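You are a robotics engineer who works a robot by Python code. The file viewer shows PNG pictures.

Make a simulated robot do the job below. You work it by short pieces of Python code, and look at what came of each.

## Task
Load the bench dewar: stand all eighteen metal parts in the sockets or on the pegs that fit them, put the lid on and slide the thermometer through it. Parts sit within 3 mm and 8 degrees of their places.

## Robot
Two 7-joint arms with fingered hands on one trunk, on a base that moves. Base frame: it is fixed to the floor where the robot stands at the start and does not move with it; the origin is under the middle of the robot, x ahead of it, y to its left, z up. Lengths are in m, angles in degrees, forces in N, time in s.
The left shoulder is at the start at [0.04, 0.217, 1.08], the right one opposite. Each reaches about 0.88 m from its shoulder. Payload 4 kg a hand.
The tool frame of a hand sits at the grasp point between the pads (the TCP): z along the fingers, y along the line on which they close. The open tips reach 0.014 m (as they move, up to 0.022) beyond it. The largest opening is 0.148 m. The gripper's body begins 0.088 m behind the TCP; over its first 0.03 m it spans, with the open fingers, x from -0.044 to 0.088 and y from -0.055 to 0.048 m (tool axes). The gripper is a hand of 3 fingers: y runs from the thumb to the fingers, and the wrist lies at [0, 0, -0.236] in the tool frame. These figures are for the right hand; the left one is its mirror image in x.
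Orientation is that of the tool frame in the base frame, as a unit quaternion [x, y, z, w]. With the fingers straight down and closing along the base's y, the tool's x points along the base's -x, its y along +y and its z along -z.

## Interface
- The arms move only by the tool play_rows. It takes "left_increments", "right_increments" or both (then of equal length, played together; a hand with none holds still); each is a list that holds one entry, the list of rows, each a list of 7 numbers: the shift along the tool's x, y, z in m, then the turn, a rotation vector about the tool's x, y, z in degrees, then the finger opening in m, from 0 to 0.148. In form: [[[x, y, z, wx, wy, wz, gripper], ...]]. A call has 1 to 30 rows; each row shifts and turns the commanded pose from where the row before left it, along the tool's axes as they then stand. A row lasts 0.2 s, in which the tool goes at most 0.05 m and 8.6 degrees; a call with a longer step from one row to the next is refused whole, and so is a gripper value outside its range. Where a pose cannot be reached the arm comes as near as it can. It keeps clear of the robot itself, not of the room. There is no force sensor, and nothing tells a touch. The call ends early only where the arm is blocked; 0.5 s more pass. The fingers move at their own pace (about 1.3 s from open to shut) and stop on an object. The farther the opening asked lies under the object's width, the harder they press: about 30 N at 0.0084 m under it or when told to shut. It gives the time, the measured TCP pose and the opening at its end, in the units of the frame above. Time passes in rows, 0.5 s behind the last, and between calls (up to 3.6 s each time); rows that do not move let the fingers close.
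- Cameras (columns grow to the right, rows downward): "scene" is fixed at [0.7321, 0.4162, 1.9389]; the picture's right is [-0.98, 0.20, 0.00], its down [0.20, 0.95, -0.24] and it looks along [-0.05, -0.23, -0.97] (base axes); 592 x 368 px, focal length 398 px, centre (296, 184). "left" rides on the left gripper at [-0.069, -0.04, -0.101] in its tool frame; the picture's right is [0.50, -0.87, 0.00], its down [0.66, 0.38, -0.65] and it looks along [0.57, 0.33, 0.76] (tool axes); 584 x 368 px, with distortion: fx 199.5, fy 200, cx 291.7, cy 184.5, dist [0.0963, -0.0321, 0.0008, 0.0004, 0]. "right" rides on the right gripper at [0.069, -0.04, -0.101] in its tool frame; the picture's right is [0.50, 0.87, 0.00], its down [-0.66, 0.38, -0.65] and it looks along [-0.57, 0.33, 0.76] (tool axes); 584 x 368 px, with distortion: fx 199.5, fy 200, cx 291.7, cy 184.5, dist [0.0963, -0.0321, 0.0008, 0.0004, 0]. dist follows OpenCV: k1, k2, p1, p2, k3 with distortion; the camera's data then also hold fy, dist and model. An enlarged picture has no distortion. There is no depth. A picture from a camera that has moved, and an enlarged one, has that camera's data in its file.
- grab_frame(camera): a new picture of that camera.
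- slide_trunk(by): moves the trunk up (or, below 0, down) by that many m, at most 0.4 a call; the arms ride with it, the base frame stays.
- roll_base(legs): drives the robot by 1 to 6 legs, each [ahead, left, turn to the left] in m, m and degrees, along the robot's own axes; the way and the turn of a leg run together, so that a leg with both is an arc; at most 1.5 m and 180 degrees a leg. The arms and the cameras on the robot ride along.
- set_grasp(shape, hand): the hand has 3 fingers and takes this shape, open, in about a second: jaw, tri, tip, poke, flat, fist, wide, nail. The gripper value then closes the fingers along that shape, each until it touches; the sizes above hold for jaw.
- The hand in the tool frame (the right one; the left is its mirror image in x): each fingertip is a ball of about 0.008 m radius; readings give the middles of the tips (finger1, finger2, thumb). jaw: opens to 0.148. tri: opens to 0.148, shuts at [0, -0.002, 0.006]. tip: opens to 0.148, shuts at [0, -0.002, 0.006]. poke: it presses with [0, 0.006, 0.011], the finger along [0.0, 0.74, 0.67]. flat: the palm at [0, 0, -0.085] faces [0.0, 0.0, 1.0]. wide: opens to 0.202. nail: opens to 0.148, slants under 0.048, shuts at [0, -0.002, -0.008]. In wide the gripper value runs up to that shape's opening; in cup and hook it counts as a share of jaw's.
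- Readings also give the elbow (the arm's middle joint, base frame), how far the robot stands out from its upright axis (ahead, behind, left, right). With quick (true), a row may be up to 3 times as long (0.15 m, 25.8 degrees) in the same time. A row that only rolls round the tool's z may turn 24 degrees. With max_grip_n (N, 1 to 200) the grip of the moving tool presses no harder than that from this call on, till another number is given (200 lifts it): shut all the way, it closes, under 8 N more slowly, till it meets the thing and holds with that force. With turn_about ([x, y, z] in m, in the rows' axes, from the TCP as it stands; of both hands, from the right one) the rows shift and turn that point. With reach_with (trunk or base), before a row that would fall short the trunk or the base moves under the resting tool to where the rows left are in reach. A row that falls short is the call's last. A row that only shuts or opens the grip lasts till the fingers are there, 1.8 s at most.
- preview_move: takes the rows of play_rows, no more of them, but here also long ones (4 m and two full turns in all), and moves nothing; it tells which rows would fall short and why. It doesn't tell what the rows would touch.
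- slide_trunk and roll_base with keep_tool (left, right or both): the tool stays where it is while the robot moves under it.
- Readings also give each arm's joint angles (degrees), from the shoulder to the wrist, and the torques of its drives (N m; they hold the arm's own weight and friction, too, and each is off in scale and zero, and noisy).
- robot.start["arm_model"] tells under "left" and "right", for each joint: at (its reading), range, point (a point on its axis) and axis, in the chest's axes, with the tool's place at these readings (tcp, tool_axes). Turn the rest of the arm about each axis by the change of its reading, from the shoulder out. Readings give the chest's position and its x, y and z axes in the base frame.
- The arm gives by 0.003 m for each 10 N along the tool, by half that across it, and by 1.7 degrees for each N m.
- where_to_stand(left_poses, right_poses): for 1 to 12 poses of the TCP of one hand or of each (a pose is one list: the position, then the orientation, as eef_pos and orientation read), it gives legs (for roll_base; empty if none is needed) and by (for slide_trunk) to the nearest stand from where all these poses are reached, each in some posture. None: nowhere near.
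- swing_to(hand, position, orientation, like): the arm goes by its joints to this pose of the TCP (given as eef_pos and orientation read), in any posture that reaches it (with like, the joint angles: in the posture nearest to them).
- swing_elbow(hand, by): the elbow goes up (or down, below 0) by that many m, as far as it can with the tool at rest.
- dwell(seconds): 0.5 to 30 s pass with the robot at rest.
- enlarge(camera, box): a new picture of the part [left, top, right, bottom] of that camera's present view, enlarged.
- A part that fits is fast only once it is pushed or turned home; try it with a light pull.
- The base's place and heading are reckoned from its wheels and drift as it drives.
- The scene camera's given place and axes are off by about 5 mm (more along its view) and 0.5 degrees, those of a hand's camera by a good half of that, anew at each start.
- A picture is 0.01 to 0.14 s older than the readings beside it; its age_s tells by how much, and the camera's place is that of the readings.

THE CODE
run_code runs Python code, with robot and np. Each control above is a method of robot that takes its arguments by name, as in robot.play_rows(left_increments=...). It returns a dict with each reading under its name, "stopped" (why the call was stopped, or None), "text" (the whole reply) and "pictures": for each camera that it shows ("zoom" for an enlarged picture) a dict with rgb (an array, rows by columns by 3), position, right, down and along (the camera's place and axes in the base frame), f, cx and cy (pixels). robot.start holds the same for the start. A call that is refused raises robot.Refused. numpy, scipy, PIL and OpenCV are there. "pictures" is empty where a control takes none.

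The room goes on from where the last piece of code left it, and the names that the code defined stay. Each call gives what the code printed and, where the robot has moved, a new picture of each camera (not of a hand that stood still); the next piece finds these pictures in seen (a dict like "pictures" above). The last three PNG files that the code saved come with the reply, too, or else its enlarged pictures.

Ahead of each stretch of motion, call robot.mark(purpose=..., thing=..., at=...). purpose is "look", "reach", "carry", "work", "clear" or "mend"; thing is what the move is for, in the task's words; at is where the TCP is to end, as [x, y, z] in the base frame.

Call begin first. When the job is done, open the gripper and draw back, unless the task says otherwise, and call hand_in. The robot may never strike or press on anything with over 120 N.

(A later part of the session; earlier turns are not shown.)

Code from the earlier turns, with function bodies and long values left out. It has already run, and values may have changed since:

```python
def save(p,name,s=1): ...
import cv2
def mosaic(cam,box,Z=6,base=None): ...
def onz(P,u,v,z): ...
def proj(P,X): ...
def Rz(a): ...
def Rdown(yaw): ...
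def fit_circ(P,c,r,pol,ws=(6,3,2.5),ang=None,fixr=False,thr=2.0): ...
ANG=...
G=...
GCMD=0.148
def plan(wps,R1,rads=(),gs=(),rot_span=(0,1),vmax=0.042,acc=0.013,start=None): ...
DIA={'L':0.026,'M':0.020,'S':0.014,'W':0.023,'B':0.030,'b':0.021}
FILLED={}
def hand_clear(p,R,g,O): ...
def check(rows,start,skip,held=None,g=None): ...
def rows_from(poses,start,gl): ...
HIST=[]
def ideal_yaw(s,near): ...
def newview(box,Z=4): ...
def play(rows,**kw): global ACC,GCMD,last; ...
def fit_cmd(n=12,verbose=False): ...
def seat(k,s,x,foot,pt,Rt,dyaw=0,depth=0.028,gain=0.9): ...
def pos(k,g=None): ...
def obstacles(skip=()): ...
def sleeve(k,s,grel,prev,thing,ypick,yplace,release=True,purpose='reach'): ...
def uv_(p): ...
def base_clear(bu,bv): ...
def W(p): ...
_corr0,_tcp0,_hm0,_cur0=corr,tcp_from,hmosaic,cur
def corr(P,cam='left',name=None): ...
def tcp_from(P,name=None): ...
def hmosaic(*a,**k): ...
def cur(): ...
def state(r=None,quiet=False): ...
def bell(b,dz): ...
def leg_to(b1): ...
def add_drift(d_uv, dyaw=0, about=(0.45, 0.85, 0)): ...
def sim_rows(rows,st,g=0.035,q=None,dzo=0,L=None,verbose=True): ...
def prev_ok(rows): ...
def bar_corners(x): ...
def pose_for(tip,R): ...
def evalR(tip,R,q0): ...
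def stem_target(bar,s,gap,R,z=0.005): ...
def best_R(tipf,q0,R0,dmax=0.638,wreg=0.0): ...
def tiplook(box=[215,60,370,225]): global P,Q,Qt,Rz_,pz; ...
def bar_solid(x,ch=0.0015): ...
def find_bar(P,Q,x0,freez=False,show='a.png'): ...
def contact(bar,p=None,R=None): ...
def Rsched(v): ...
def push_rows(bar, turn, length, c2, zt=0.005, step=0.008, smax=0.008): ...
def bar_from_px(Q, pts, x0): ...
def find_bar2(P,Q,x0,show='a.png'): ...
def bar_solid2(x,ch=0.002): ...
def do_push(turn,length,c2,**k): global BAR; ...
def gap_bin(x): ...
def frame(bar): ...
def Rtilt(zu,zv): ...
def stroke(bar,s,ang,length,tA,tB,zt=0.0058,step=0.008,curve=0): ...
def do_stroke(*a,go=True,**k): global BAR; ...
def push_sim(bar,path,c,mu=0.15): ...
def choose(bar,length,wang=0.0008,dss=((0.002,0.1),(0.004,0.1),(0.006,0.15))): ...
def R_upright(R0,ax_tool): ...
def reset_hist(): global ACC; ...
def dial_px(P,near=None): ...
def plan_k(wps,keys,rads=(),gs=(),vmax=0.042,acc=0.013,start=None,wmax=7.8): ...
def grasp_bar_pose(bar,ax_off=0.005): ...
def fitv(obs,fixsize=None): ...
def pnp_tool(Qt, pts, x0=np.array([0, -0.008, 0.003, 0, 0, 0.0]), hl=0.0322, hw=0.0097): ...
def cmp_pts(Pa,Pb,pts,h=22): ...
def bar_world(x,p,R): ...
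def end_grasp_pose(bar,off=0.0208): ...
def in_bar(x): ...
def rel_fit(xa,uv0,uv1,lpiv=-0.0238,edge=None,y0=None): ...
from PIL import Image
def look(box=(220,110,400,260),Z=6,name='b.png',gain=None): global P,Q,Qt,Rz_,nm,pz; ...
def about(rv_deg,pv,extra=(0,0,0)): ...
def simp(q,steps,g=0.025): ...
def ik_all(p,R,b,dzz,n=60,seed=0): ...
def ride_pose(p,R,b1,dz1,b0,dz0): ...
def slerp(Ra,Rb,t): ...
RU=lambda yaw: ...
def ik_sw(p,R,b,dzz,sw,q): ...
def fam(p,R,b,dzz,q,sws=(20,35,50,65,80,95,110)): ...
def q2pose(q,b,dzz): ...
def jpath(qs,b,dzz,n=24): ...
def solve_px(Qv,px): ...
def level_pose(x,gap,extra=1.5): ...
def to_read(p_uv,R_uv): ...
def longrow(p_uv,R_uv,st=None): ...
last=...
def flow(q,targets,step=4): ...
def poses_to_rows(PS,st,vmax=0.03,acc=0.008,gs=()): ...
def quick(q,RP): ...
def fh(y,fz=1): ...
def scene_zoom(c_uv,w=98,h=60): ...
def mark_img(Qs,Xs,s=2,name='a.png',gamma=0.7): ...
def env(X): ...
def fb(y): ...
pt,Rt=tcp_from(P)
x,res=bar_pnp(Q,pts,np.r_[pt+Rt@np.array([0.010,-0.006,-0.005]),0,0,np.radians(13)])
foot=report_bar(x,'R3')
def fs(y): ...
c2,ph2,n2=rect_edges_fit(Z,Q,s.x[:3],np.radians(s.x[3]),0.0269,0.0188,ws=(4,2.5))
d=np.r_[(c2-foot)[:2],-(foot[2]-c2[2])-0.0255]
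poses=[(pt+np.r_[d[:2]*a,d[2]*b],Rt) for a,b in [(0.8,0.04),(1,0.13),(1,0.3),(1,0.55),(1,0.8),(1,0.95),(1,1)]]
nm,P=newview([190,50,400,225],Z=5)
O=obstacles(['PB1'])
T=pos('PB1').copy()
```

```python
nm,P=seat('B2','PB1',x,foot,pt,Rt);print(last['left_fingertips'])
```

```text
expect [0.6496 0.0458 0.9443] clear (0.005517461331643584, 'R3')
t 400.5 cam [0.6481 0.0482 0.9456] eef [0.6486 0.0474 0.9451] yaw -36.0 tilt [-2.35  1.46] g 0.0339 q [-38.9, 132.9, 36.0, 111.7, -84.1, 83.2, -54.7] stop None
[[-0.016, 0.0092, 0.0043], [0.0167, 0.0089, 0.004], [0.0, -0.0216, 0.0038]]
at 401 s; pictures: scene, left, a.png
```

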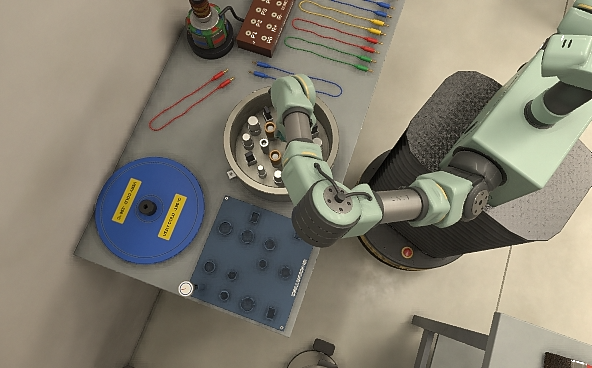

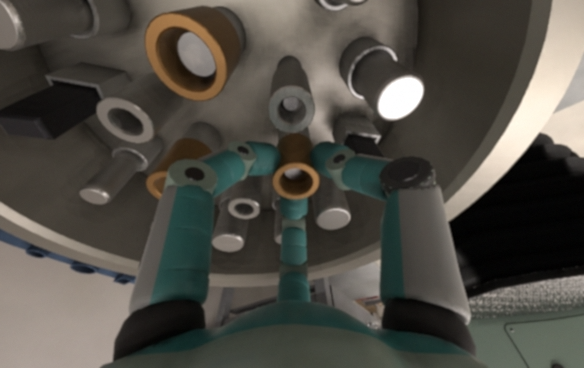

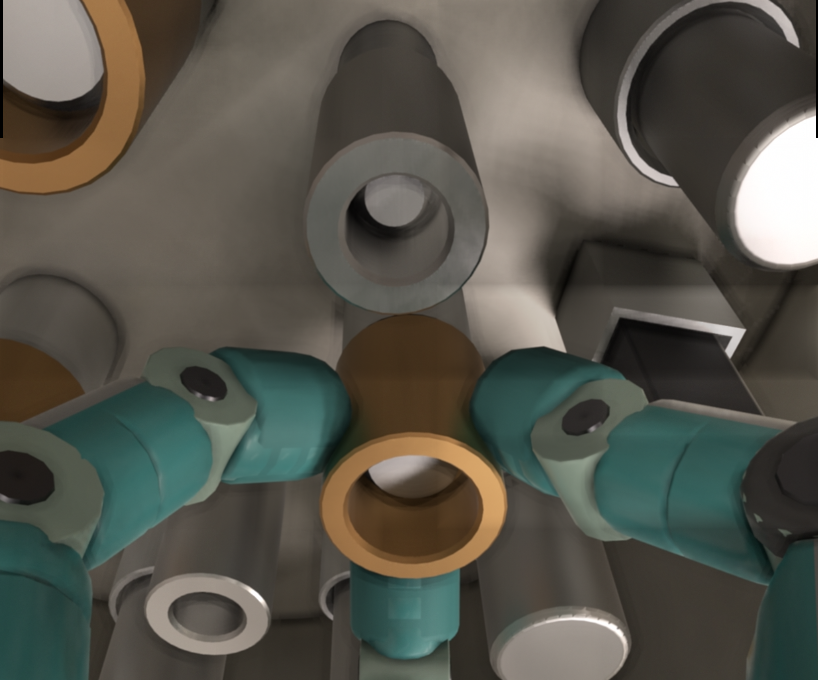

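```python
KN=uv_(np.array([1.0815,0.1326,0.8922]));DC=uv_(np.array([G['cx'],G['cy'],0.961]));print(KN,DC)
Qs=scene_zoom(KN,w=160,h=100);save(Qs,'a.png',2)
Pr=robot.grab_frame(camera='right')['pictures']['right'];save(Pr,'b.png',2)
q0,bb,dz=state()
for b in [(0.10,0.36,-35),(0.115,0.36,-35),(0.115,0.40,-30),(0.115,0.42,-40),(0.115,0.47,-45)]:
    print(b,bell(b,0))
    steps=[((0.66,0.45,1.03),RU(-30)),((KN[0],KN[1],0.93),RU(-20)),((KN[0],KN[1],0.88),RU(-20)),((KN[0],KN[1],1.03),RU(-20)),((DC[0],DC[1],1.03),RU(-30)),((DC[0],DC[1],0.98),RU(-30)),((0.6,0.6,1.06),RU(-15)),((0.637,0.826,0.975),RU(0)),((0.637,0.826,1.08),RU(0)),((DC[0],DC[1],1.14),RU(-30)),((DC[0],DC[1],1.02),RU(-30))]
    q,w,log=simp(q0,[s_+(0,b) for s_ in steps]);print('  ',[(l[0][1],l[0][3],l[1],float(l[2])) for l in log],'q1',[l[0][0] for l in log])
```

```text
[0.8494 0.6827 0.8922] [0.5665 0.4036 0.961 ]
base [  0.0183   0.249  -20.7911] chest [0.0212 0.2464 1.0787] travel [-0.249, 0.256] q [-38.9 132.9  36.  111.7 -84.1  83.2 -54.7] sw 59 stop None
  tcp [0.5263 0.3821 0.9451] elbow [0.397 0.61  1.27 ] {'top': (0.077, 42), 'dewar': (-0.03, 42)} {'pedal': 0.417, 'leg': 0.409, 't2': 0.191}
(0.1, 0.36, -35) {'top': 0.03}
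   [(127, 104, 65, 0.0), (120, 42, 52, 0.0), (118, 45, 51, 0.0), (129, 21, 44, 0.0), (129, 121, 65, 0.0), (127, 126, 65, 0.0), (117, 112, 85, 0.0), (120, 88, 77, 0.0), (126, 76, 74, 0.0), (139, 106, 60, 0.0), (131, 122, 62, 0.0)] q1 [-21, -51, -56, -52, -21, -26, 23, 47, 32, -10, -19]
(0.115, 0.36, -35) {'top': 0.015, 'rail': 0.055}
   [(126, 107, 66, 0.0), (117, 51, 56, 0.0), (115, 53, 55, 0.0), (126, 37, 51, 0.0), (130, 124, 65, 0.0), (128, 129, 64, 0.0), (117, 115, 86, 0.0), (122, 91, 77, 0.0), (127, 80, 74, 0.0), (139, 108, 60, 0.0), (132, 125, 61, 0.0)] q1 [-20, -43, -49, -40, -19, -25, 26, 50, 35, -9, -18]
(0.115, 0.4, -30) {'top': 0.014, 'rail': 0.054, 'dewar': 0.05}
   [(137, 102, 58, 0.0), (127, 50, 52, 0.0), (125, 53, 51, 0.0), (134, 36, 48, 0.0), (140, 117, 57, 0.0), (139, 122, 57, 0.0), (120, 114, 77, 0.0), (116, 96, 78, 0.0), (124, 86, 75, 0.0), (146, 102, 55, 0.0), (141, 118, 57, 0.0)] q1 [-32, -54, -59, -49, -30, -35, 1, 39, 25, -21, -31]
(0.115, 0.42, -40) {'top': 0.018, 'rail': 0.058, 'dewar': 0.057}
   [(128, 108, 65, 0.0), (114, 62, 62, 0.0), (111, 64, 61, 0.0), (122, 51, 58, 0.0), (133, 122, 63, 0.0), (131, 127, 62, 0.0), (116, 119, 87, 0.0), (126, 101, 79, 0.0), (132, 90, 77, 0.0), (141, 107, 57, 0.0), (135, 123, 58, 0.0)] q1 [-21, -32, -38, -28, -22, -28, 25, 56, 42, -12, -21]
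(0.115, 0.47, -45) {'top': 0.023, 't2top': 0.032, 'dewar': 0.059}
   [(128, 108, 65, 0.0), (110, 69, 66, 0.0), (107, 71, 66, 0.0), (120, 59, 63, 0.0), (134, 121, 61, 0.0), (133, 125, 60, 0.0), (116, 122, 88, 0.0), (130, 108, 81, 0.0), (135, 97, 79, 0.0), (142, 105, 55, 0.0), (136, 122, 57, 0.0)] q1 [-21, -21, -26, -19, -24, -29, 25, 60, 47, -13, -22]
at 401 s; pictures: a.png, b.png
```

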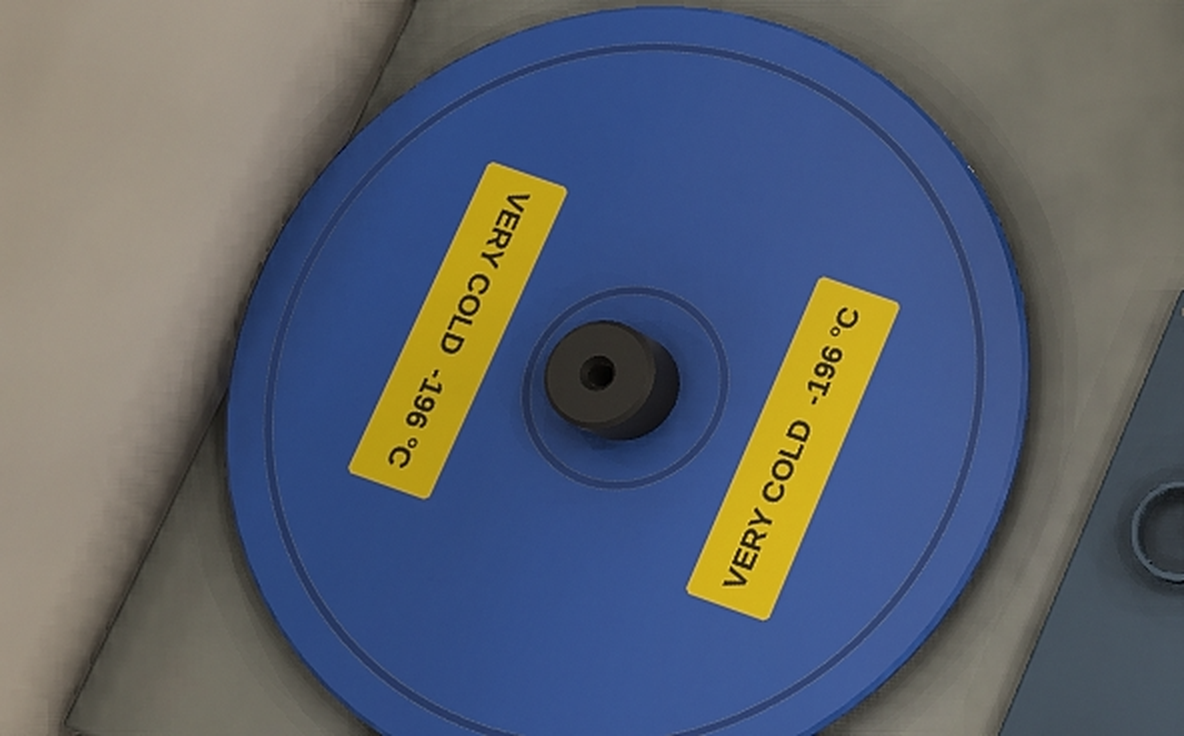

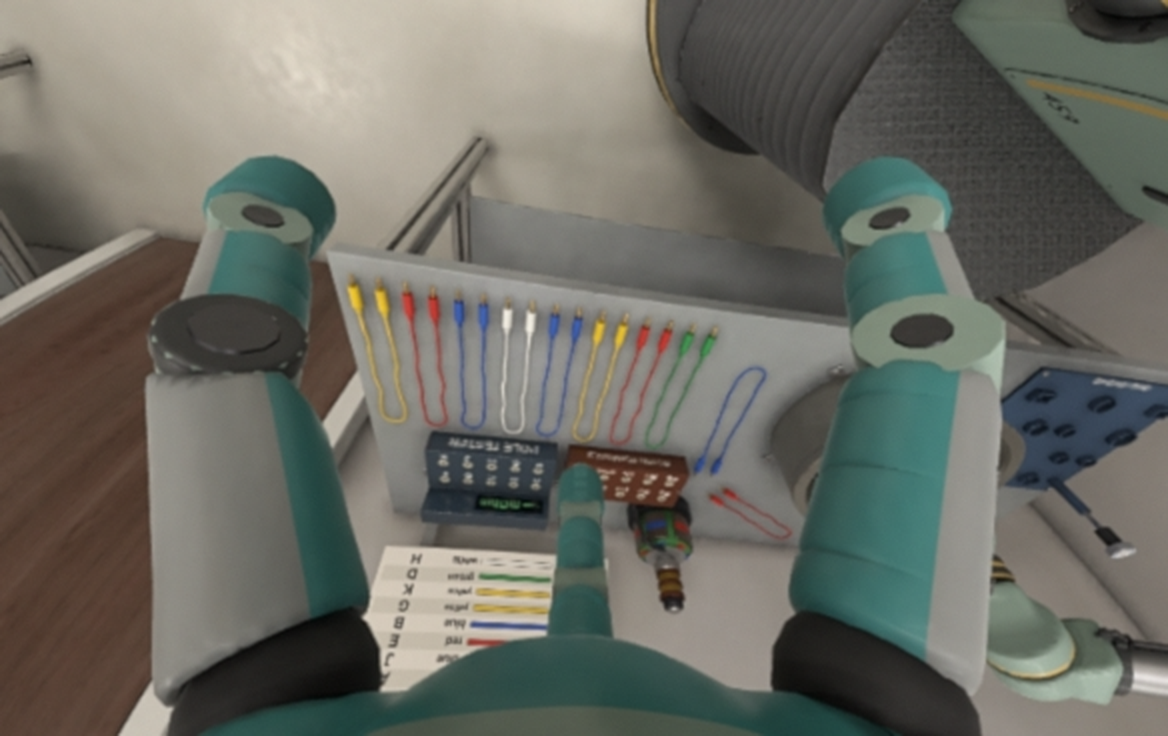

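```python
S2=(0.108,0.42,-40)
for t in np.linspace(0,1,6):
    b=np.array([0.0183,0.249,-20.8])*(1-t)+np.array(S2)*t;print(np.round(b,3),bell(b,0),{k:round(v,3) for k,v in base_clear(*b[:2]).items() if v<0.1})
st=fit_cmd(4);p0=st[0];T=W([0.56,0.45,1.04])
rows,tr=plan([[p0[0],p0[1],1.03],T],Rdown(-15),rads=[(0.035,0.05)],rot_span=(0.4,1),gs=[(0,0.036),(0.55,0.052)],start=st,acc=0.011)
ck=check(rows,st,['PB1']);print(len(rows),ck,prev_ok(rows))
assert ck[0][0]>0.001
robot.mark(purpose='clear',thing='the last sleeve',at=[float(a) for a in T])
play([[0,0,0,0,0,0,0.036]]+rows);state()
nm,P=newview([60,0,480,230],Z=3);save(P,'a.png');PF=P
```

```text
[  0.018   0.249 -20.8  ] {} {}
[  0.036   0.283 -24.64 ] {} {}
[  0.054   0.317 -28.48 ] {} {}
[  0.072   0.352 -32.32 ] {'top': 0.057} {}
[  0.09    0.386 -36.16 ] {'top': 0.041} {}
[  0.108   0.42  -40.   ] {'top': 0.025} {'t2': 0.091}
8 ((0.0042, 'R3'), (1, None)) True
t 403.0 cam [0.7125 0.0866 1.041 ] eef [0.712  0.0857 1.0399] yaw -15.3 tilt [0.02 0.08] g 0.0525 q [-25.1, 131.6, 29.2, 99.2, -83.9, 98.5, -56.4] stop None
base [  0.0184   0.249  -20.7911] chest [0.0222 0.2454 1.0785] travel [-0.249, 0.256] q [-25.1 131.6  29.2  99.2 -83.9  98.5 -56.4] sw 62 stop None
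  tcp [0.56   0.4481 1.0399] elbow [0.351 0.635 1.298] {'dewar': (0.066, 27)} {'pedal': 0.417, 'leg': 0.409, 't2': 0.191}
at 403 s; pictures: scene, left, a.png
```

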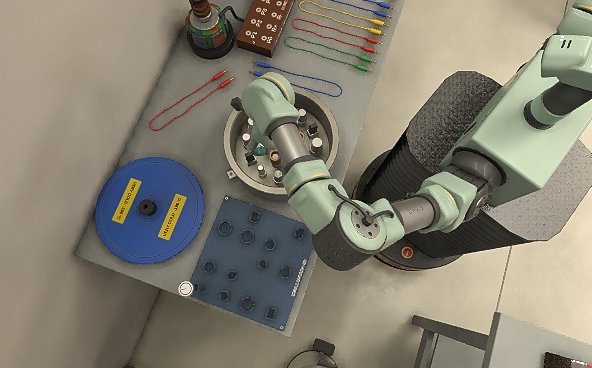

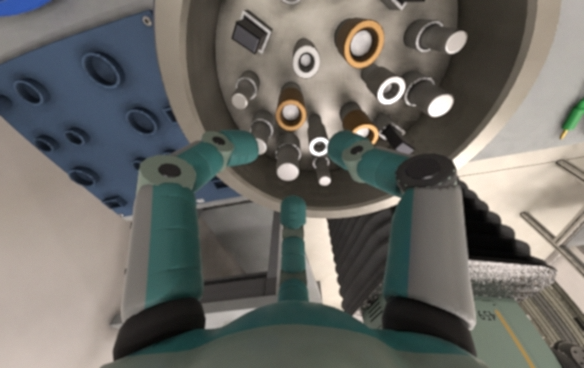

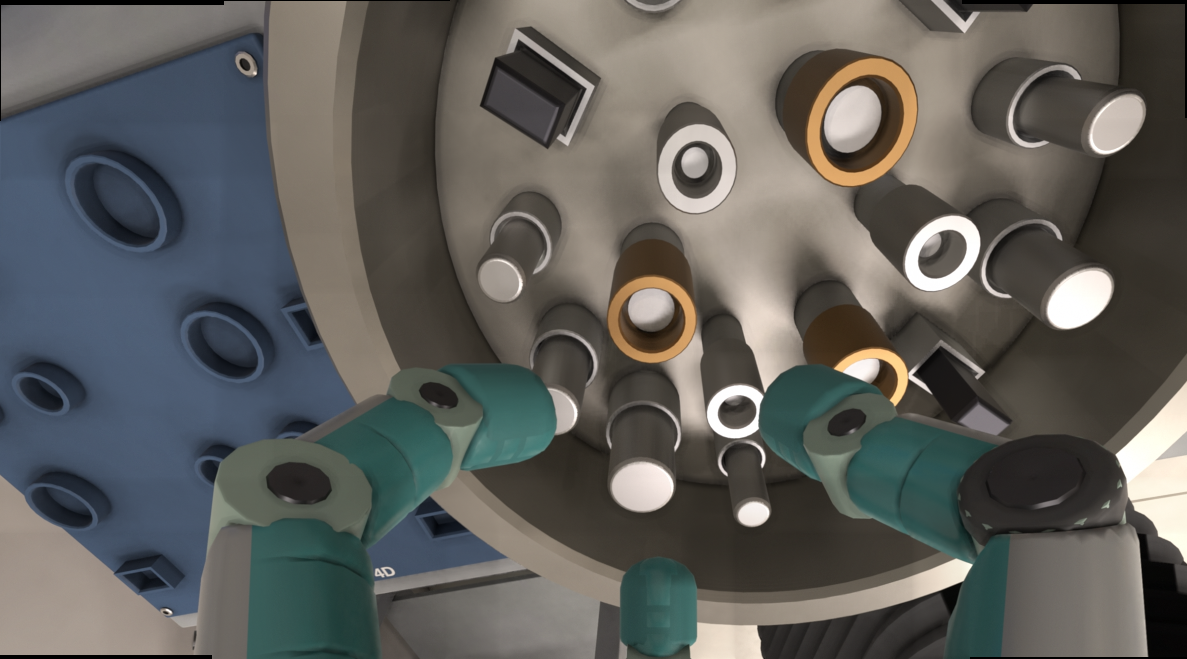

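```python
l,b0=leg_to(S2);print(l)
robot.mark(purpose='reach',thing='lid, by its knob',at=[1.0815,0.1326,0.881])
last=robot.roll_base(legs=[l]);print(last['clock'],last['stopped'])
state();reset_hist()
nm,P=newview([60,0,560,300],Z=3);save(P,'a.png')
```

```text
[-0.00923747067175242, 0.1937547917149668, -19.208912824294423]
405.4 None
base [  0.1027   0.417  -39.1911] chest [0.1082 0.4135 1.0778] travel [-0.249, 0.257] q [-25.1 131.6  29.1  99.2 -83.9  98.5 -56.5] sw 62 stop None
  tcp [0.6832 0.4327 1.0385] elbow [0.544 0.676 1.296] {'dewar': (0.065, 27)} {'pedal': 0.238, 'leg': 0.224, 't2': 0.089}
at 405 s; pictures: scene, right, left, a.png
```

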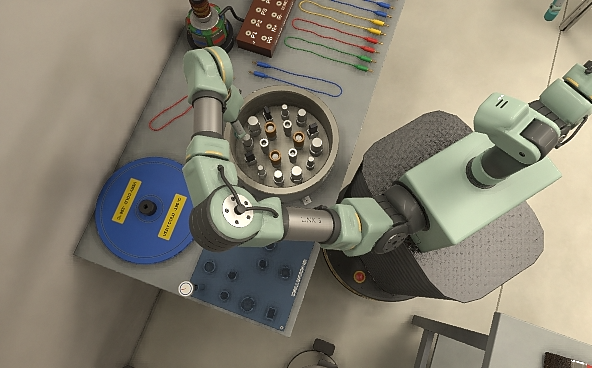

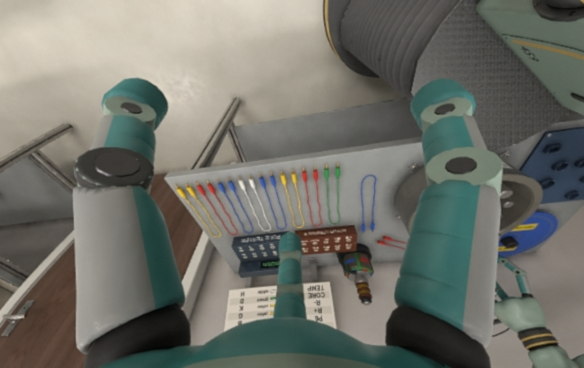

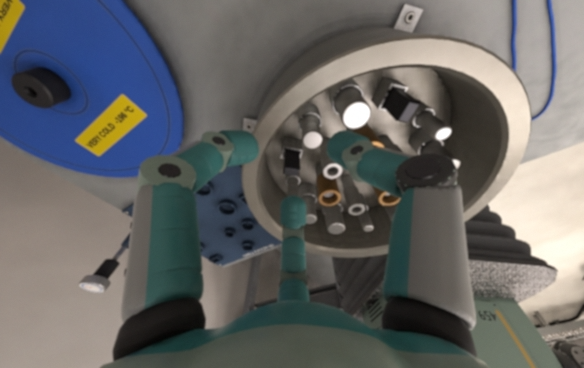

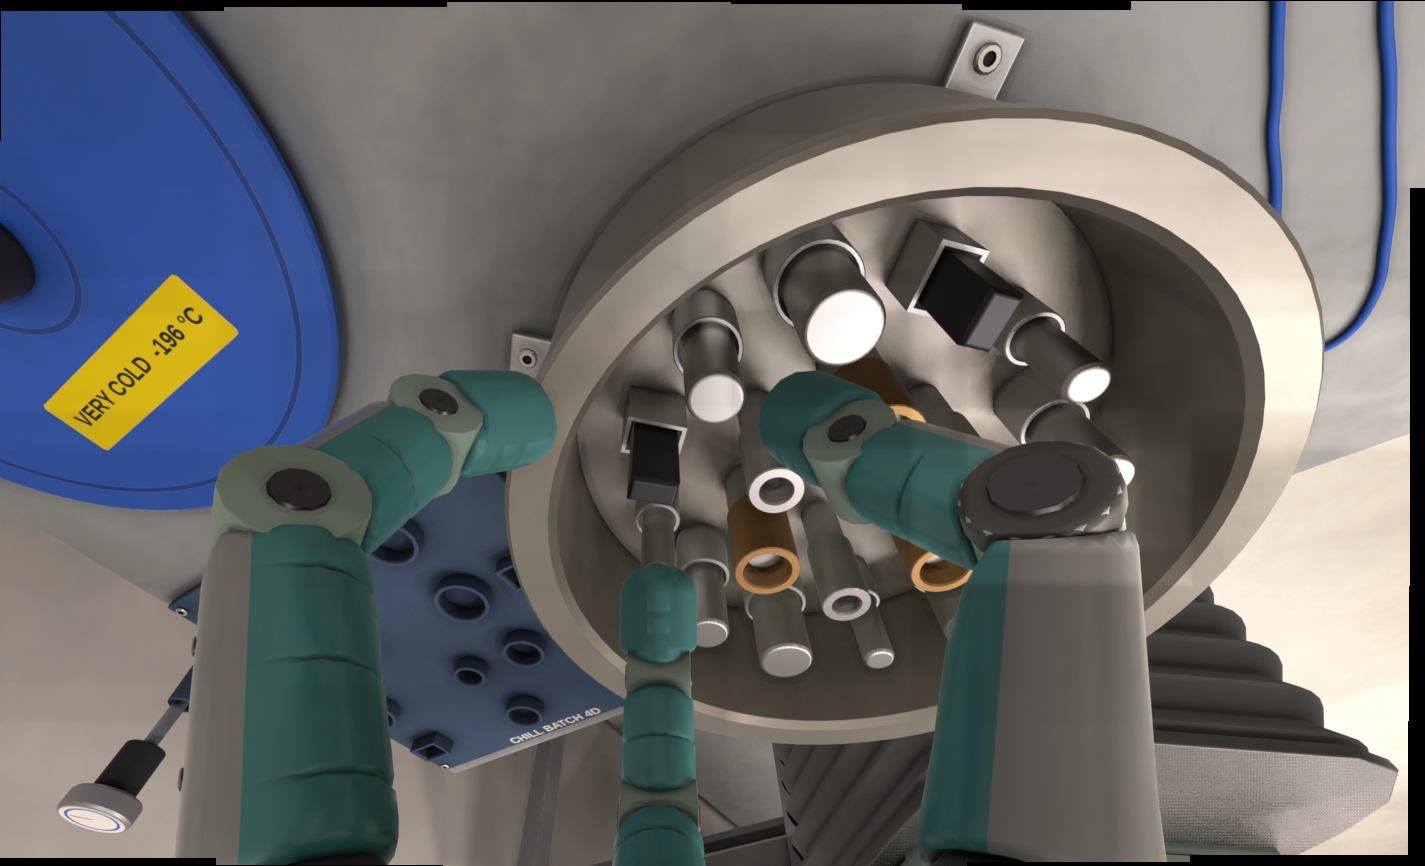

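```python
Ps=robot.grab_frame(camera='scene')['pictures']['scene'];c=proj(corr(Ps,'scene'),pos('PB1')*0+[G['cx'],G['cy'],0.95])[0]
x0,y0=int(c[0]-64),int(c[1]-64)
try: SD=_hm0('scene',[x0,y0,x0+128,y0+128],Z=6)
except Exception as e: print(e);SD=mosaic('scene',[x0,y0,x0+128,y0+128])
Qs=corr(SD,'scene');Qv=corr(P);QF_=corr(PF);print(SD['rgb'].shape)
TOPR={'L':0.0125,'M':0.0095,'S':0.0065,'W':0.011,'B':0.0145}
im=cv2.resize(SD['rgb'],None,fx=1.5,fy=1.5,interpolation=cv2.INTER_CUBIC);TOPS={}
for s_,k in FILLED.items():
    c=pos(s_).copy();c[2]=G['ZS']+(0.040 if k[0] in 'WB' else 0.042);TOPS[s_]=c
    if k[0]=='b':
        a=G['th']+np.radians(ANG[s_]);X=np.array([c+Rz(np.degrees(a))@np.array([i*0.0099,j*0.0059,0]) for i in(1,-1) for j in(1,-1)])
    else:
        a=np.linspace(0,2*np.pi,16,endpoint=False);X=c+np.c_[np.cos(a),np.sin(a),0*a]*DIA[k[0]]/2
        f=fit_circ(Qs,c,TOPR[k[0]],-1,ws=(5,3,2.5));print(s_,k,f and (np.round((f['c']-c)[:2]*1000,1).tolist(),round(f['r']*1000,1),f['n']))
    for p in proj(Qs,X): cv2.circle(im,tuple(np.round((p+0.5)*1.5-0.5).astype(int).tolist()),1,(255,0,0),-1)
Image.fromarray(im).save('b.png');print(len(FILLED))
im=P['rgb'].copy()
for s_,k in FILLED.items():
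    a=np.linspace(0,2*np.pi,16,endpoint=False);X=TOPS[s_]+np.c_[np.cos(a),np.sin(a),0*a]*DIA[k[0]]/2
    for p in proj(Qv,X): cv2.circle(im,tuple(np.round(p).astype(int).tolist()),1,(255,0,0),-1)
a=np.linspace(0,2*np.pi,120)
for r_ in (0.133,0.147):
    for p in proj(Qv,np.array([G['cx'],G['cy'],0.961])+np.c_[np.cos(a),np.sin(a),0*a]*r_): cv2.circle(im,tuple(np.round(p).astype(int).tolist()),1,(0,255,0),-1)
Image.fromarray(im).save('a.png')
```

```text
(767, 767, 3)
Sm2 M1 ([-0.1, 0.9], np.float64(9.6), 72)
Sl1 L2 ([-0.4, 1.0], np.float64(12.6), 72)
Sl2 L1 ([0.1, 0.7], np.float64(12.6), 72)
Sm1 M3 ([-0.8, 1.4], np.float64(9.5), 46)
Sm3 M2 ([-0.3, 0.7], np.float64(9.7), 72)
Ss3 S1 ([-0.3, 0.6], np.float64(6.7), 72)
Ss1 S2 ([0.2, 0.9], np.float64(6.8), 72)
Ss2 S3 ([-0.1, 0.3], np.float64(6.4), 62)
Sl3 L3 ([-0.2, 0.3], np.float64(12.7), 72)
PB2 B4 ([0.5, 0.4], np.float64(14.5), 72)
PS2 W3 ([-0.1, 0.2], np.float64(11.0), 72)
PS1 W2 ([0.2, -0.3], np.float64(11.1), 72)
PS3 W1 ([0.1, -0.1], np.float64(11.0), 72)
PB3 B3 ([0.3, -0.4], np.float64(14.4), 72)
PB1 B2 ([-0.4, 0.5], np.float64(14.4), 72)
18
at 405 s; pictures: b.png, a.png
```

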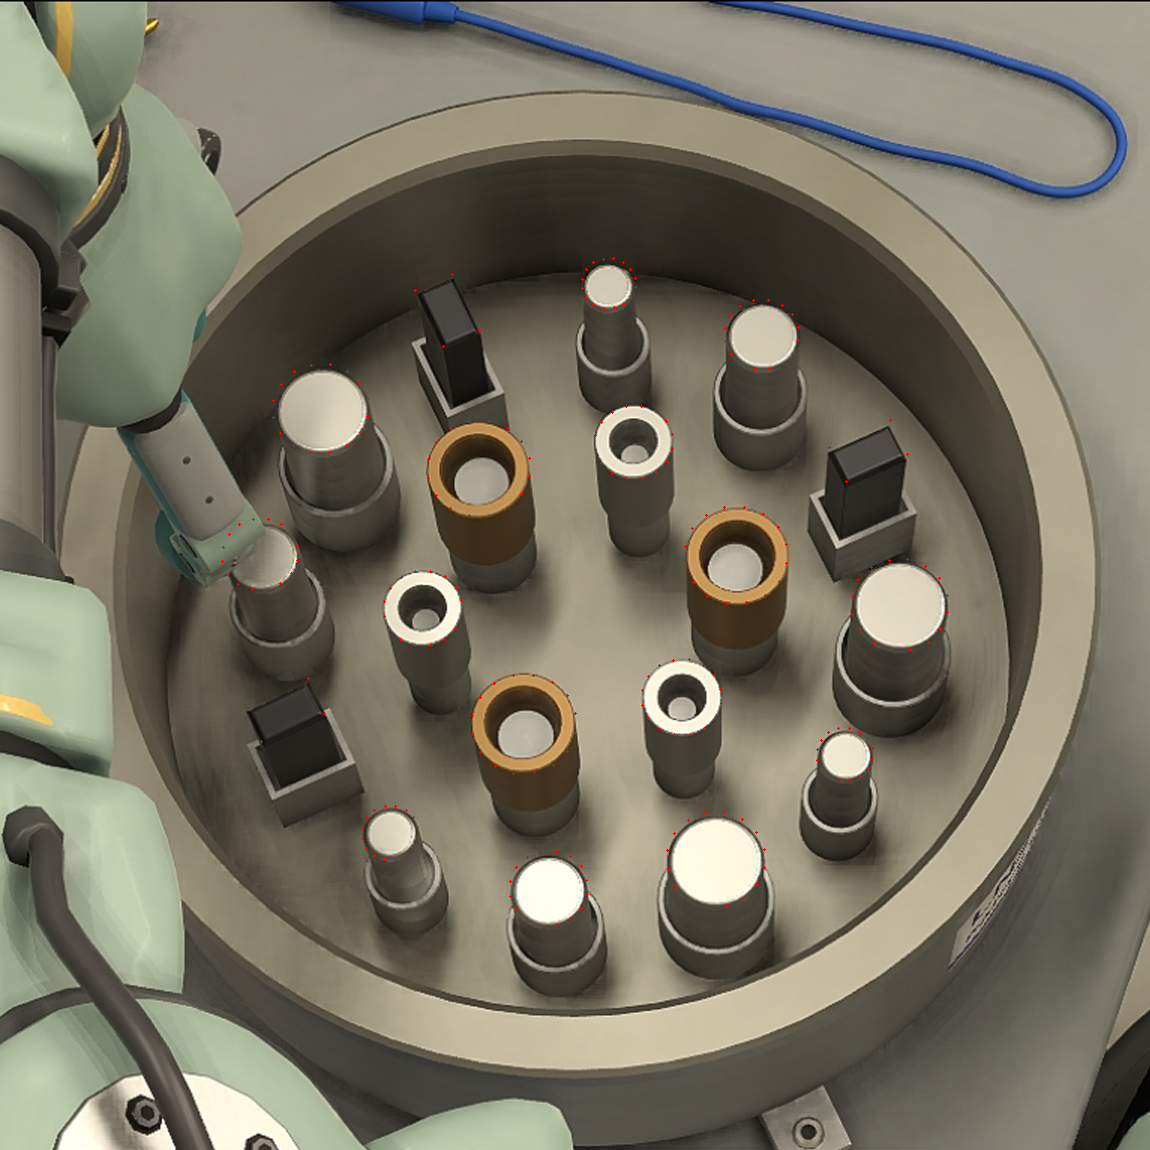

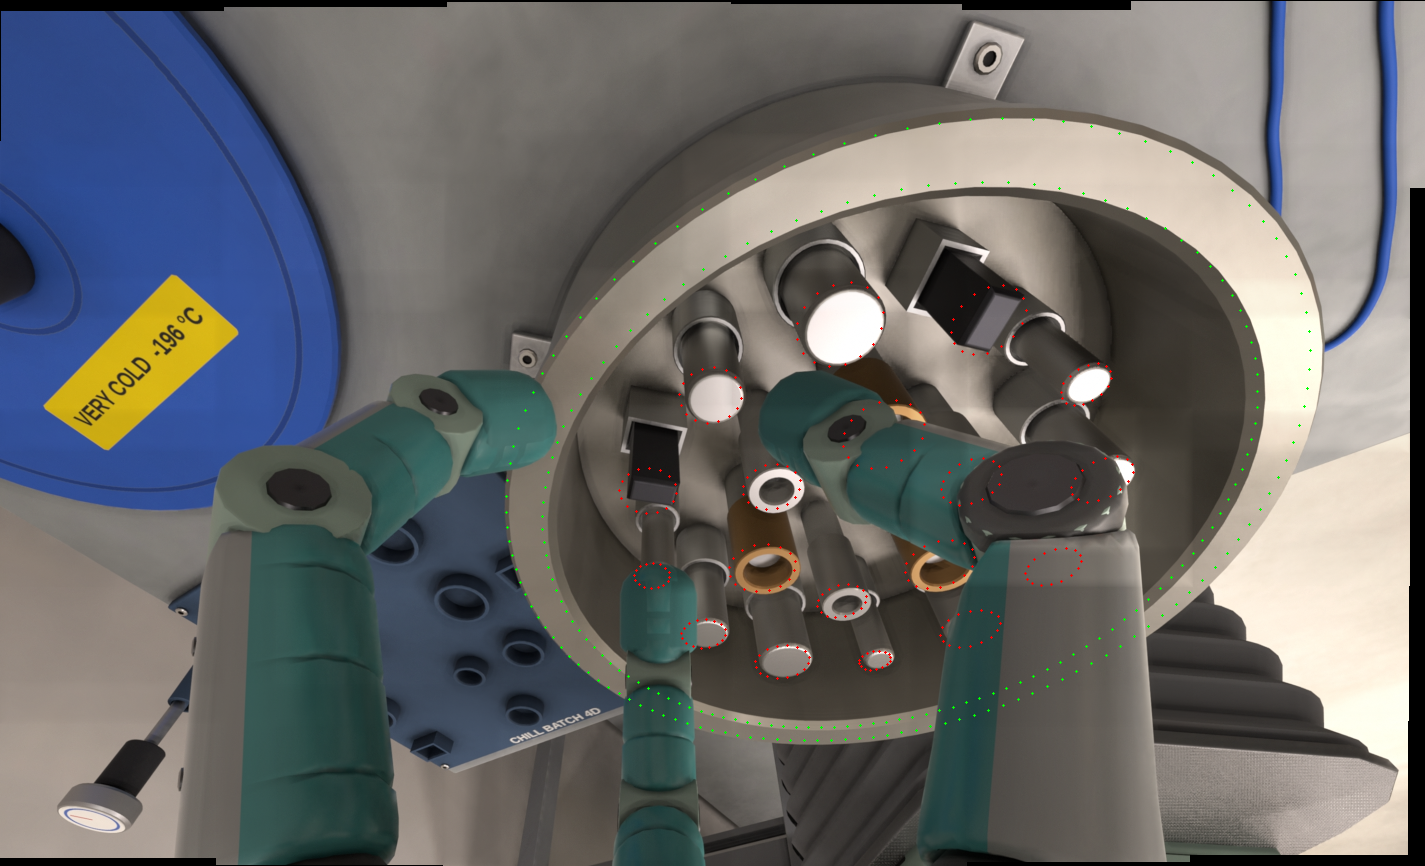

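```python
A_=[];B_=[]
for s_ in ['Sl1','Sm1','Ss1','Sl2','Ss3','PS3','PB3','PS2']:
    k=FILLED[s_];c=pos(s_).copy();c[2]=G['ZS']+0.040
    f=fit_circ(Qs,c,TOPR[k[0]],-1,ws=(5,3,2.5));g=fit_circ(Qv,f['c'],TOPR[k[0]],-1,ws=(7,3,2.5))
    if g and g['n']>40: A_.append(uv_(f['c']));B_.append(uv_(g['c']));print(s_,np.round(uv_(g['c']-f['c'])*1000,1),round(g['r']*1000,1),g['n'])
for nm_,QQ_ in (('scene',Qs),('hand',Qv),('hand before',QF_)):
    for r_,pol in ((0.1325,1),(0.147,-1)):
        f=fit_circ(QQ_,np.array([G['cx'],G['cy'],0.961]),r_,pol,ws=(9,4,2.5));print(nm_,r_,f and (np.round(uv_(f['c']),4),round(f['r'],4),f['n'],round(f['rms'],2)))
Pl=hmosaic('left',[0,0,200,190],Z=5);Ql=corr(Pl);mark_img(Ql,[(W(KN)[None],(255,0,0))],s=1,name='a.png')
```

```text
Sl1 [-2.3 -1.2  0. ] 12.5 72
Sm1 [-2.2 -1.   0. ] 9.5 72
Ss1 [-2.4 -1.7  0. ] 6.7 71
Sl2 [-3.3 -1.6  0. ] 13.2 67
Ss3 [-3.3 -1.9  0. ] 7.1 58
PS3 [-3.  -0.8  0. ] 11.2 72
PB3 [-3.2 -1.4  0. ] 14.8 62
PS2 [-3.2 -1.4  0. ] 11.5 72
scene 0.1325 (array([0.5665, 0.4036, 0.961 ]), np.float64(0.133), 68, 0.04)
scene 0.147 (array([0.5665, 0.4037, 0.961 ]), np.float64(0.1481), 57, 0.05)
hand 0.1325 (array([0.5633, 0.4024, 0.961 ]), np.float64(0.1339), 42, 0.06)
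hand 0.147 (array([0.5634, 0.4024, 0.961 ]), np.float64(0.149), 50, 0.1)
hand before 0.1325 (array([0.5647, 0.4044, 0.961 ]), np.float64(0.1336), 23, 0.04)
hand before 0.147 (array([0.5646, 0.4044, 0.961 ]), np.float64(0.1488), 22, 0.08)
at 405 s; pictures: a.png
```

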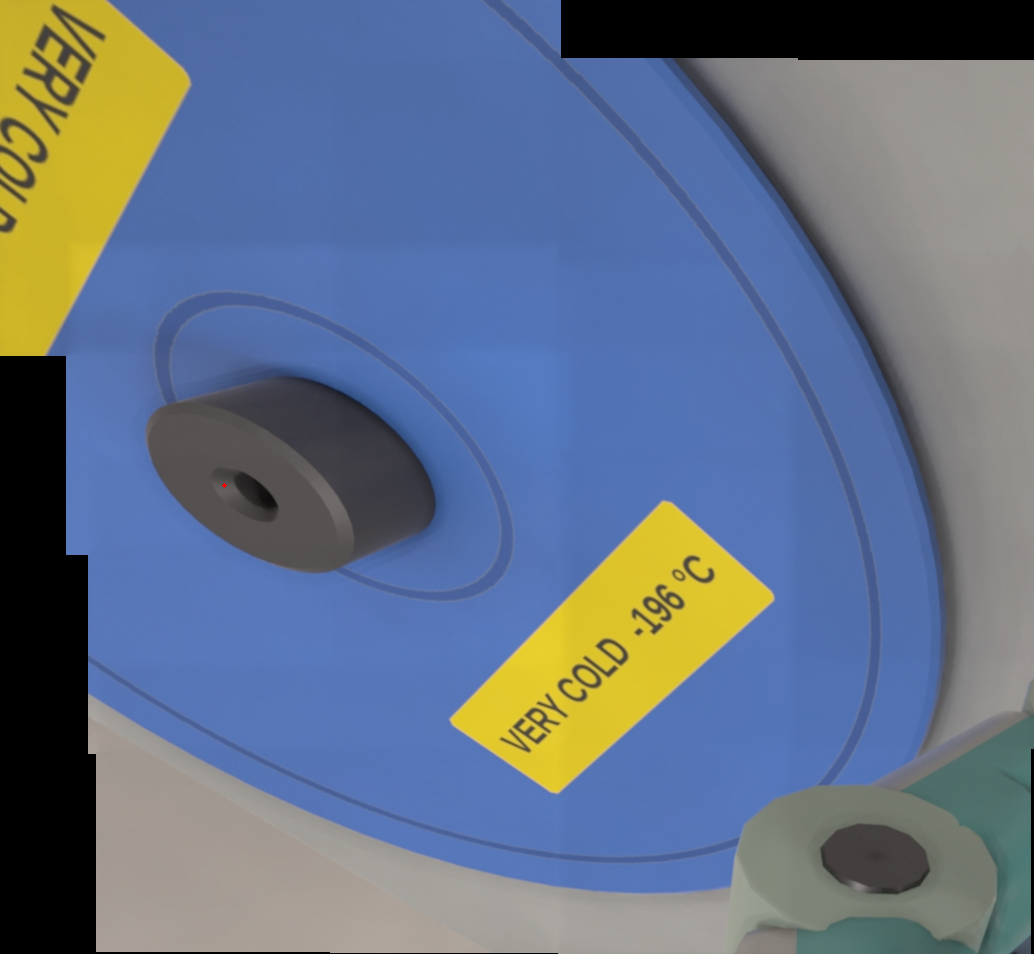

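```python
add_drift((-0.002,-0.0013),0);reset_hist()
Pl=hmosaic('left',[0,0,200,190],Z=5);Ql=corr(Pl)
c=proj(corr(Ps,'scene'),W(KN))[0];x0,y0=int(c[0]-60),int(c[1]-62)
SL=_hm0('scene',[x0,y0,x0+124,y0+124],Z=6);Qsl=corr(SL,'scene');save(SL,'b.png')
for z in (0.890,0.894):
    for nm_,QQ_,c0 in (('scene',Qsl,W(np.r_[KN[:2],z])),('hand',Ql,onz(Ql,246,494,z))):
        for r_,pol in ((0.016,-1),(0.018,1)):
            f=fit_circ(QQ_,c0,r_,pol,ws=(6,3,2.5),thr=0.8);print('knob',z,nm_,r_,f and (np.round(uv_(f['c']),4),round(f['r'],4),f['n'],round(f['rms'],2)))
for z in (0.862,0.868):
    for nm_,QQ_ in (('scene',Qsl),('hand',Ql)):
        for r_,pol in ((0.133,1),(0.15,1)):
            f=fit_circ(QQ_,W(np.r_[KN[:2],z]),r_,pol,ws=(14,5,2.5),thr=1);print('lid',z,nm_,r_,f and (np.round(uv_(f['c']),4),round(f['r'],4),f['n'],round(f['rms'],2)))
```

```text
knob 0.89 scene 0.016 (array([0.8497, 0.6823, 0.89  ]), np.float64(0.0179), 61, 0.05)
knob 0.89 scene 0.018 (array([0.8503, 0.6827, 0.89  ]), np.float64(0.0187), 31, 0.16)
knob 0.89 hand 0.016 None
knob 0.89 hand 0.018 (array([0.8485, 0.6849, 0.89  ]), np.float64(0.018), 46, 0.08)
knob 0.894 scene 0.016 (array([0.848 , 0.6825, 0.894 ]), np.float64(0.0179), 61, 0.05)
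knob 0.894 scene 0.018 (array([0.8472, 0.6826, 0.894 ]), np.float64(0.0199), 49, 0.11)
knob 0.894 hand 0.016 None
knob 0.894 hand 0.018 (array([0.8471, 0.6803, 0.894 ]), np.float64(0.0177), 46, 0.08)
lid 0.862 scene 0.133 (array([0.8498, 0.6822, 0.862 ]), np.float64(0.1324), 57, 0.06)
lid 0.862 scene 0.15 (array([0.8472, 0.6823, 0.862 ]), np.float64(0.1522), 24, 0.2)
lid 0.862 hand 0.133 (array([0.8484, 0.685 , 0.862 ]), np.float64(0.1328), 35, 0.06)
lid 0.862 hand 0.15 (array([0.85  , 0.6808, 0.862 ]), np.float64(0.1506), 21, 0.15)
lid 0.868 scene 0.133 (array([0.8473, 0.6825, 0.868 ]), np.float64(0.1317), 57, 0.06)
lid 0.868 scene 0.15 (array([0.8495, 0.6824, 0.868 ]), np.float64(0.1496), 22, 0.24)
lid 0.868 hand 0.133 (array([0.8464, 0.6787, 0.868 ]), np.float64(0.13), 35, 0.06)
lid 0.868 hand 0.15 (array([0.8513, 0.6727, 0.868 ]), np.float64(0.1507), 19, 0.19)
at 405 s; pictures: b.png
```

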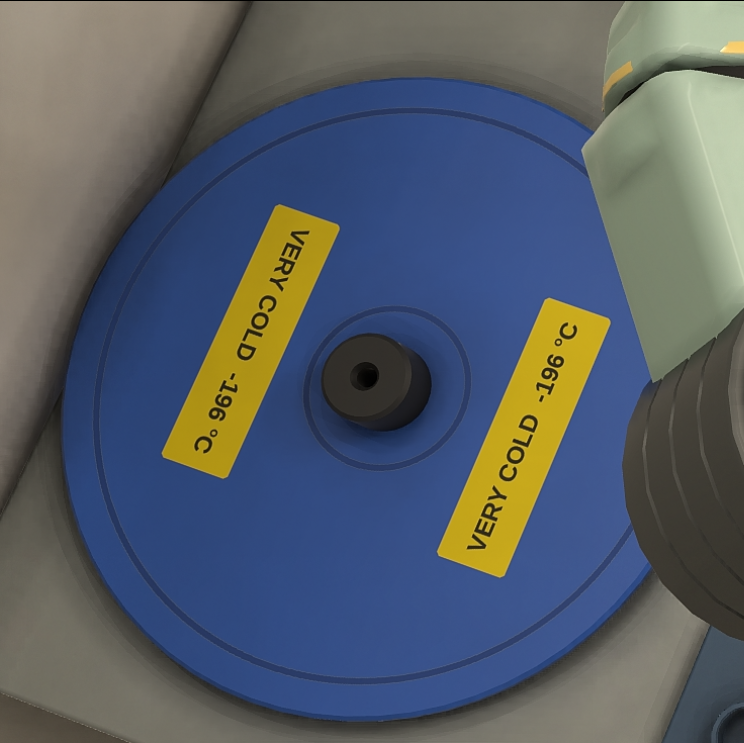

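```python
KN=np.array([0.849,0.6823,0.8935]);st=fit_cmd(1);p0=uv_(st[0])
hov=KN+[0,0,0.035]
rows,tr=plan([W([KN[0],KN[1],1.0]),W(hov)],Rdown(-35),rads=[(0.14,0.06)],rot_span=(0.1,0.8),start=st,acc=0.011)
print(len(rows));q,m=sim_rows(rows,st,0.052);assert prev_ok(rows) and m>0.015
play(rows);state()
nm,P=newview([190,50,400,225],Z=5);Q=corr(P);pz,Rz_=tcp_from(P)
for r_,pol in ((0.0162,-1),(0.018,1)):
    f=fit_circ(Q,W(KN-[0,0,0.0015*(pol>0)]),r_,pol,ws=(14,5,2.5),thr=0.8);print(r_,f and (np.round(uv_(f['c']),4),round(f['r'],4),f['n'],round(f['rms'],2)))
a=np.linspace(0,2*np.pi,30);ring_=np.c_[np.cos(a),np.sin(a),0*a]
mark_img(Q,[(W(KN-[0,0,0.0015])+ring_*0.018,(255,0,0)),(W(KN-[0,0,0.03])+ring_*0.018,(0,255,0))],s=1)
```

```text
13
sim q [ -38.  116.   15.   58.  -89.   97. -107.] sw 59 elbow [0.576 0.733 1.192] err 0.0000 {'dewar': (0.054, 27, 3), 'back': (0.046, 62, 10), 'top': (0.058, 12, 12)}
t 409.0 cam [1.082  0.1338 0.9286] eef [1.0814 0.1329 0.9283] yaw -34.9 tilt [0.02 0.09] g 0.0525 q [-34.0, 115.3, 11.7, 59.8, -88.4, 96.4, -105.5] stop None
base [  0.1046   0.4182 -39.1911] chest [0.1115 0.4143 1.0775] travel [-0.249, 0.257] q [ -34.   115.3   11.7   59.8  -88.4   96.4 -105.5] sw 59 stop None
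  tcp [0.8492 0.6828 0.9283] elbow [0.575 0.738 1.196] {'top': (0.061, 27), 'back': (0.05, 62)} {'pedal': 0.236, 'leg': 0.222, 't2': 0.09}
0.0162 (array([0.8501, 0.6825, 0.8935]), np.float64(0.0176), 48, 0.03)
0.018 (array([0.8504, 0.6823, 0.892 ]), np.float64(0.0195), 52, 0.07)
at 409 s; pictures: scene, left, a.png
```

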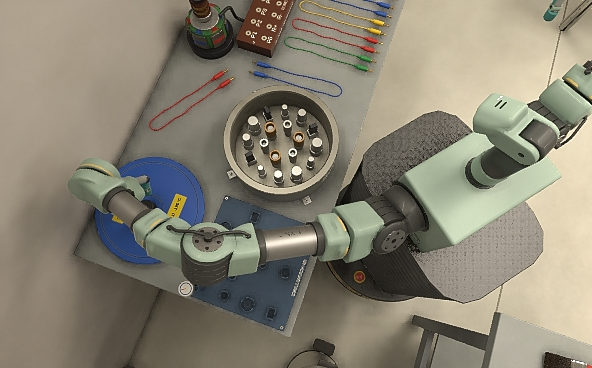

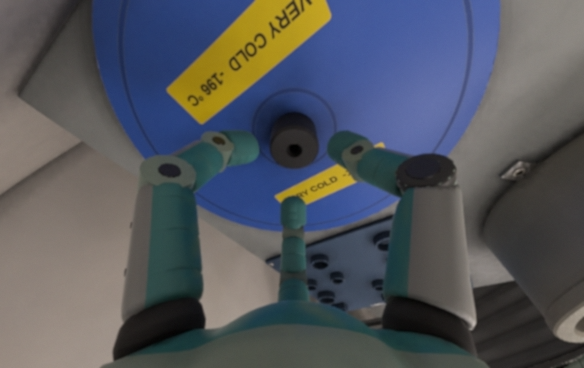

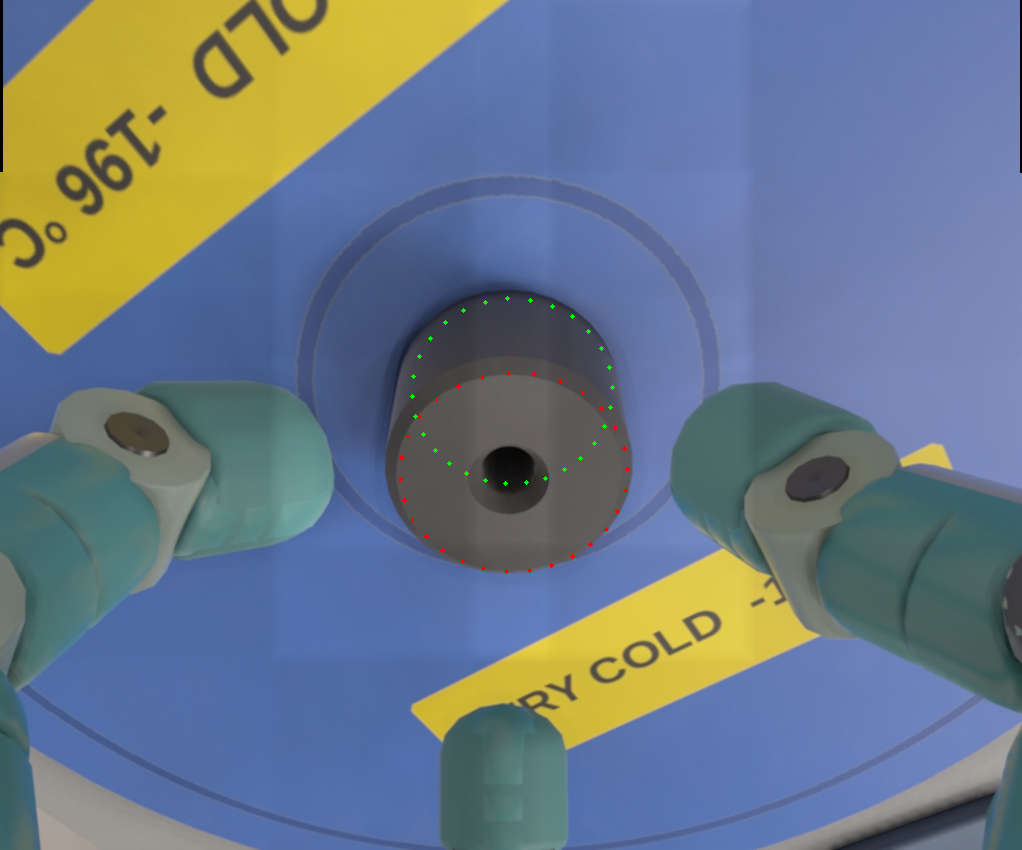

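```python
p0=(pz+cur()[0])/2;T=W([0.8493,0.6827,0.8815]);d=T-p0;Rg=Rdown(-35)
poses=[(p0+np.r_[d[:2]*a,d[2]*b],slerp(Rz_,Rg,a)) for a,b in [(0.6,0.1),(1,0.35),(1,0.65),(1,0.88),(1,1)]]
play(rows_from(poses,(p0,Rz_),[GCMD]*5))
nm,P0_=newview([60,0,530,260],Z=3);Q0=corr(P0_);pz0,Rz0=tcp_from(P0_)
def groove(Qx,c0,z,r=0.1323,ws=(14,5,2.5),pol=1):
    # fit the lid's outer groove as a tilted circle
    c=np.r_[c0[:2],z];f=fit_circ(Qx,c,r,pol,ws=ws,thr=1)
    return f
f=groove(Q0,W(KN),0.8635);print(np.round(uv_(f['c']),4),f['r'],f['n'],f['rms'])
robot.mark(purpose='carry',thing='lid onto the dewar',at=[float(G['cx']),float(G['cy']),0.988])
play([[0,0,0,0,0,0,0.029]]+[[0,0,-dd,0,0,0,0.029] for dd in (0.002,0.004,0.004,0.002)],max_grip_n=30);print(last['left_fingertips'],last['left_joint torques'])
nm,P=newview([60,0,530,260],Z=3);Q=corr(P);pz,Rz_=tcp_from(P);save(P0_,'b.png');save(P,'a.png')
```

```text
t 410.5 cam [1.0811 0.1335 0.8823] eef [1.0797 0.1323 0.8813] yaw -35.0 tilt [-0.03  0.05] g 0.0525 q [-39.5, 111.7, 16.1, 62.6, -89.8, 90.9, -100.8] stop None
[0.8501 0.6834 0.8635] 0.13200773741883443 32 0.07179517102812502
t 412.6 cam [1.0818 0.1331 0.8928] eef [1.0807 0.1327 0.8918] yaw -35.0 tilt [-0.07  0.01] g 0.0365 q [-38.5, 112.5, 15.5, 61.6, -89.6, 92.4, -102.0] stop None
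[[-0.0206, 0.0129, 0.005], [0.0205, 0.0117, 0.0047], [-0.0005, -0.0238, 0.0053]] [10.44, 17.19, 5.95, -3.69, 0.07, 0.07, -0.12]
at 413 s; pictures: scene, left, b.png, a.png
```

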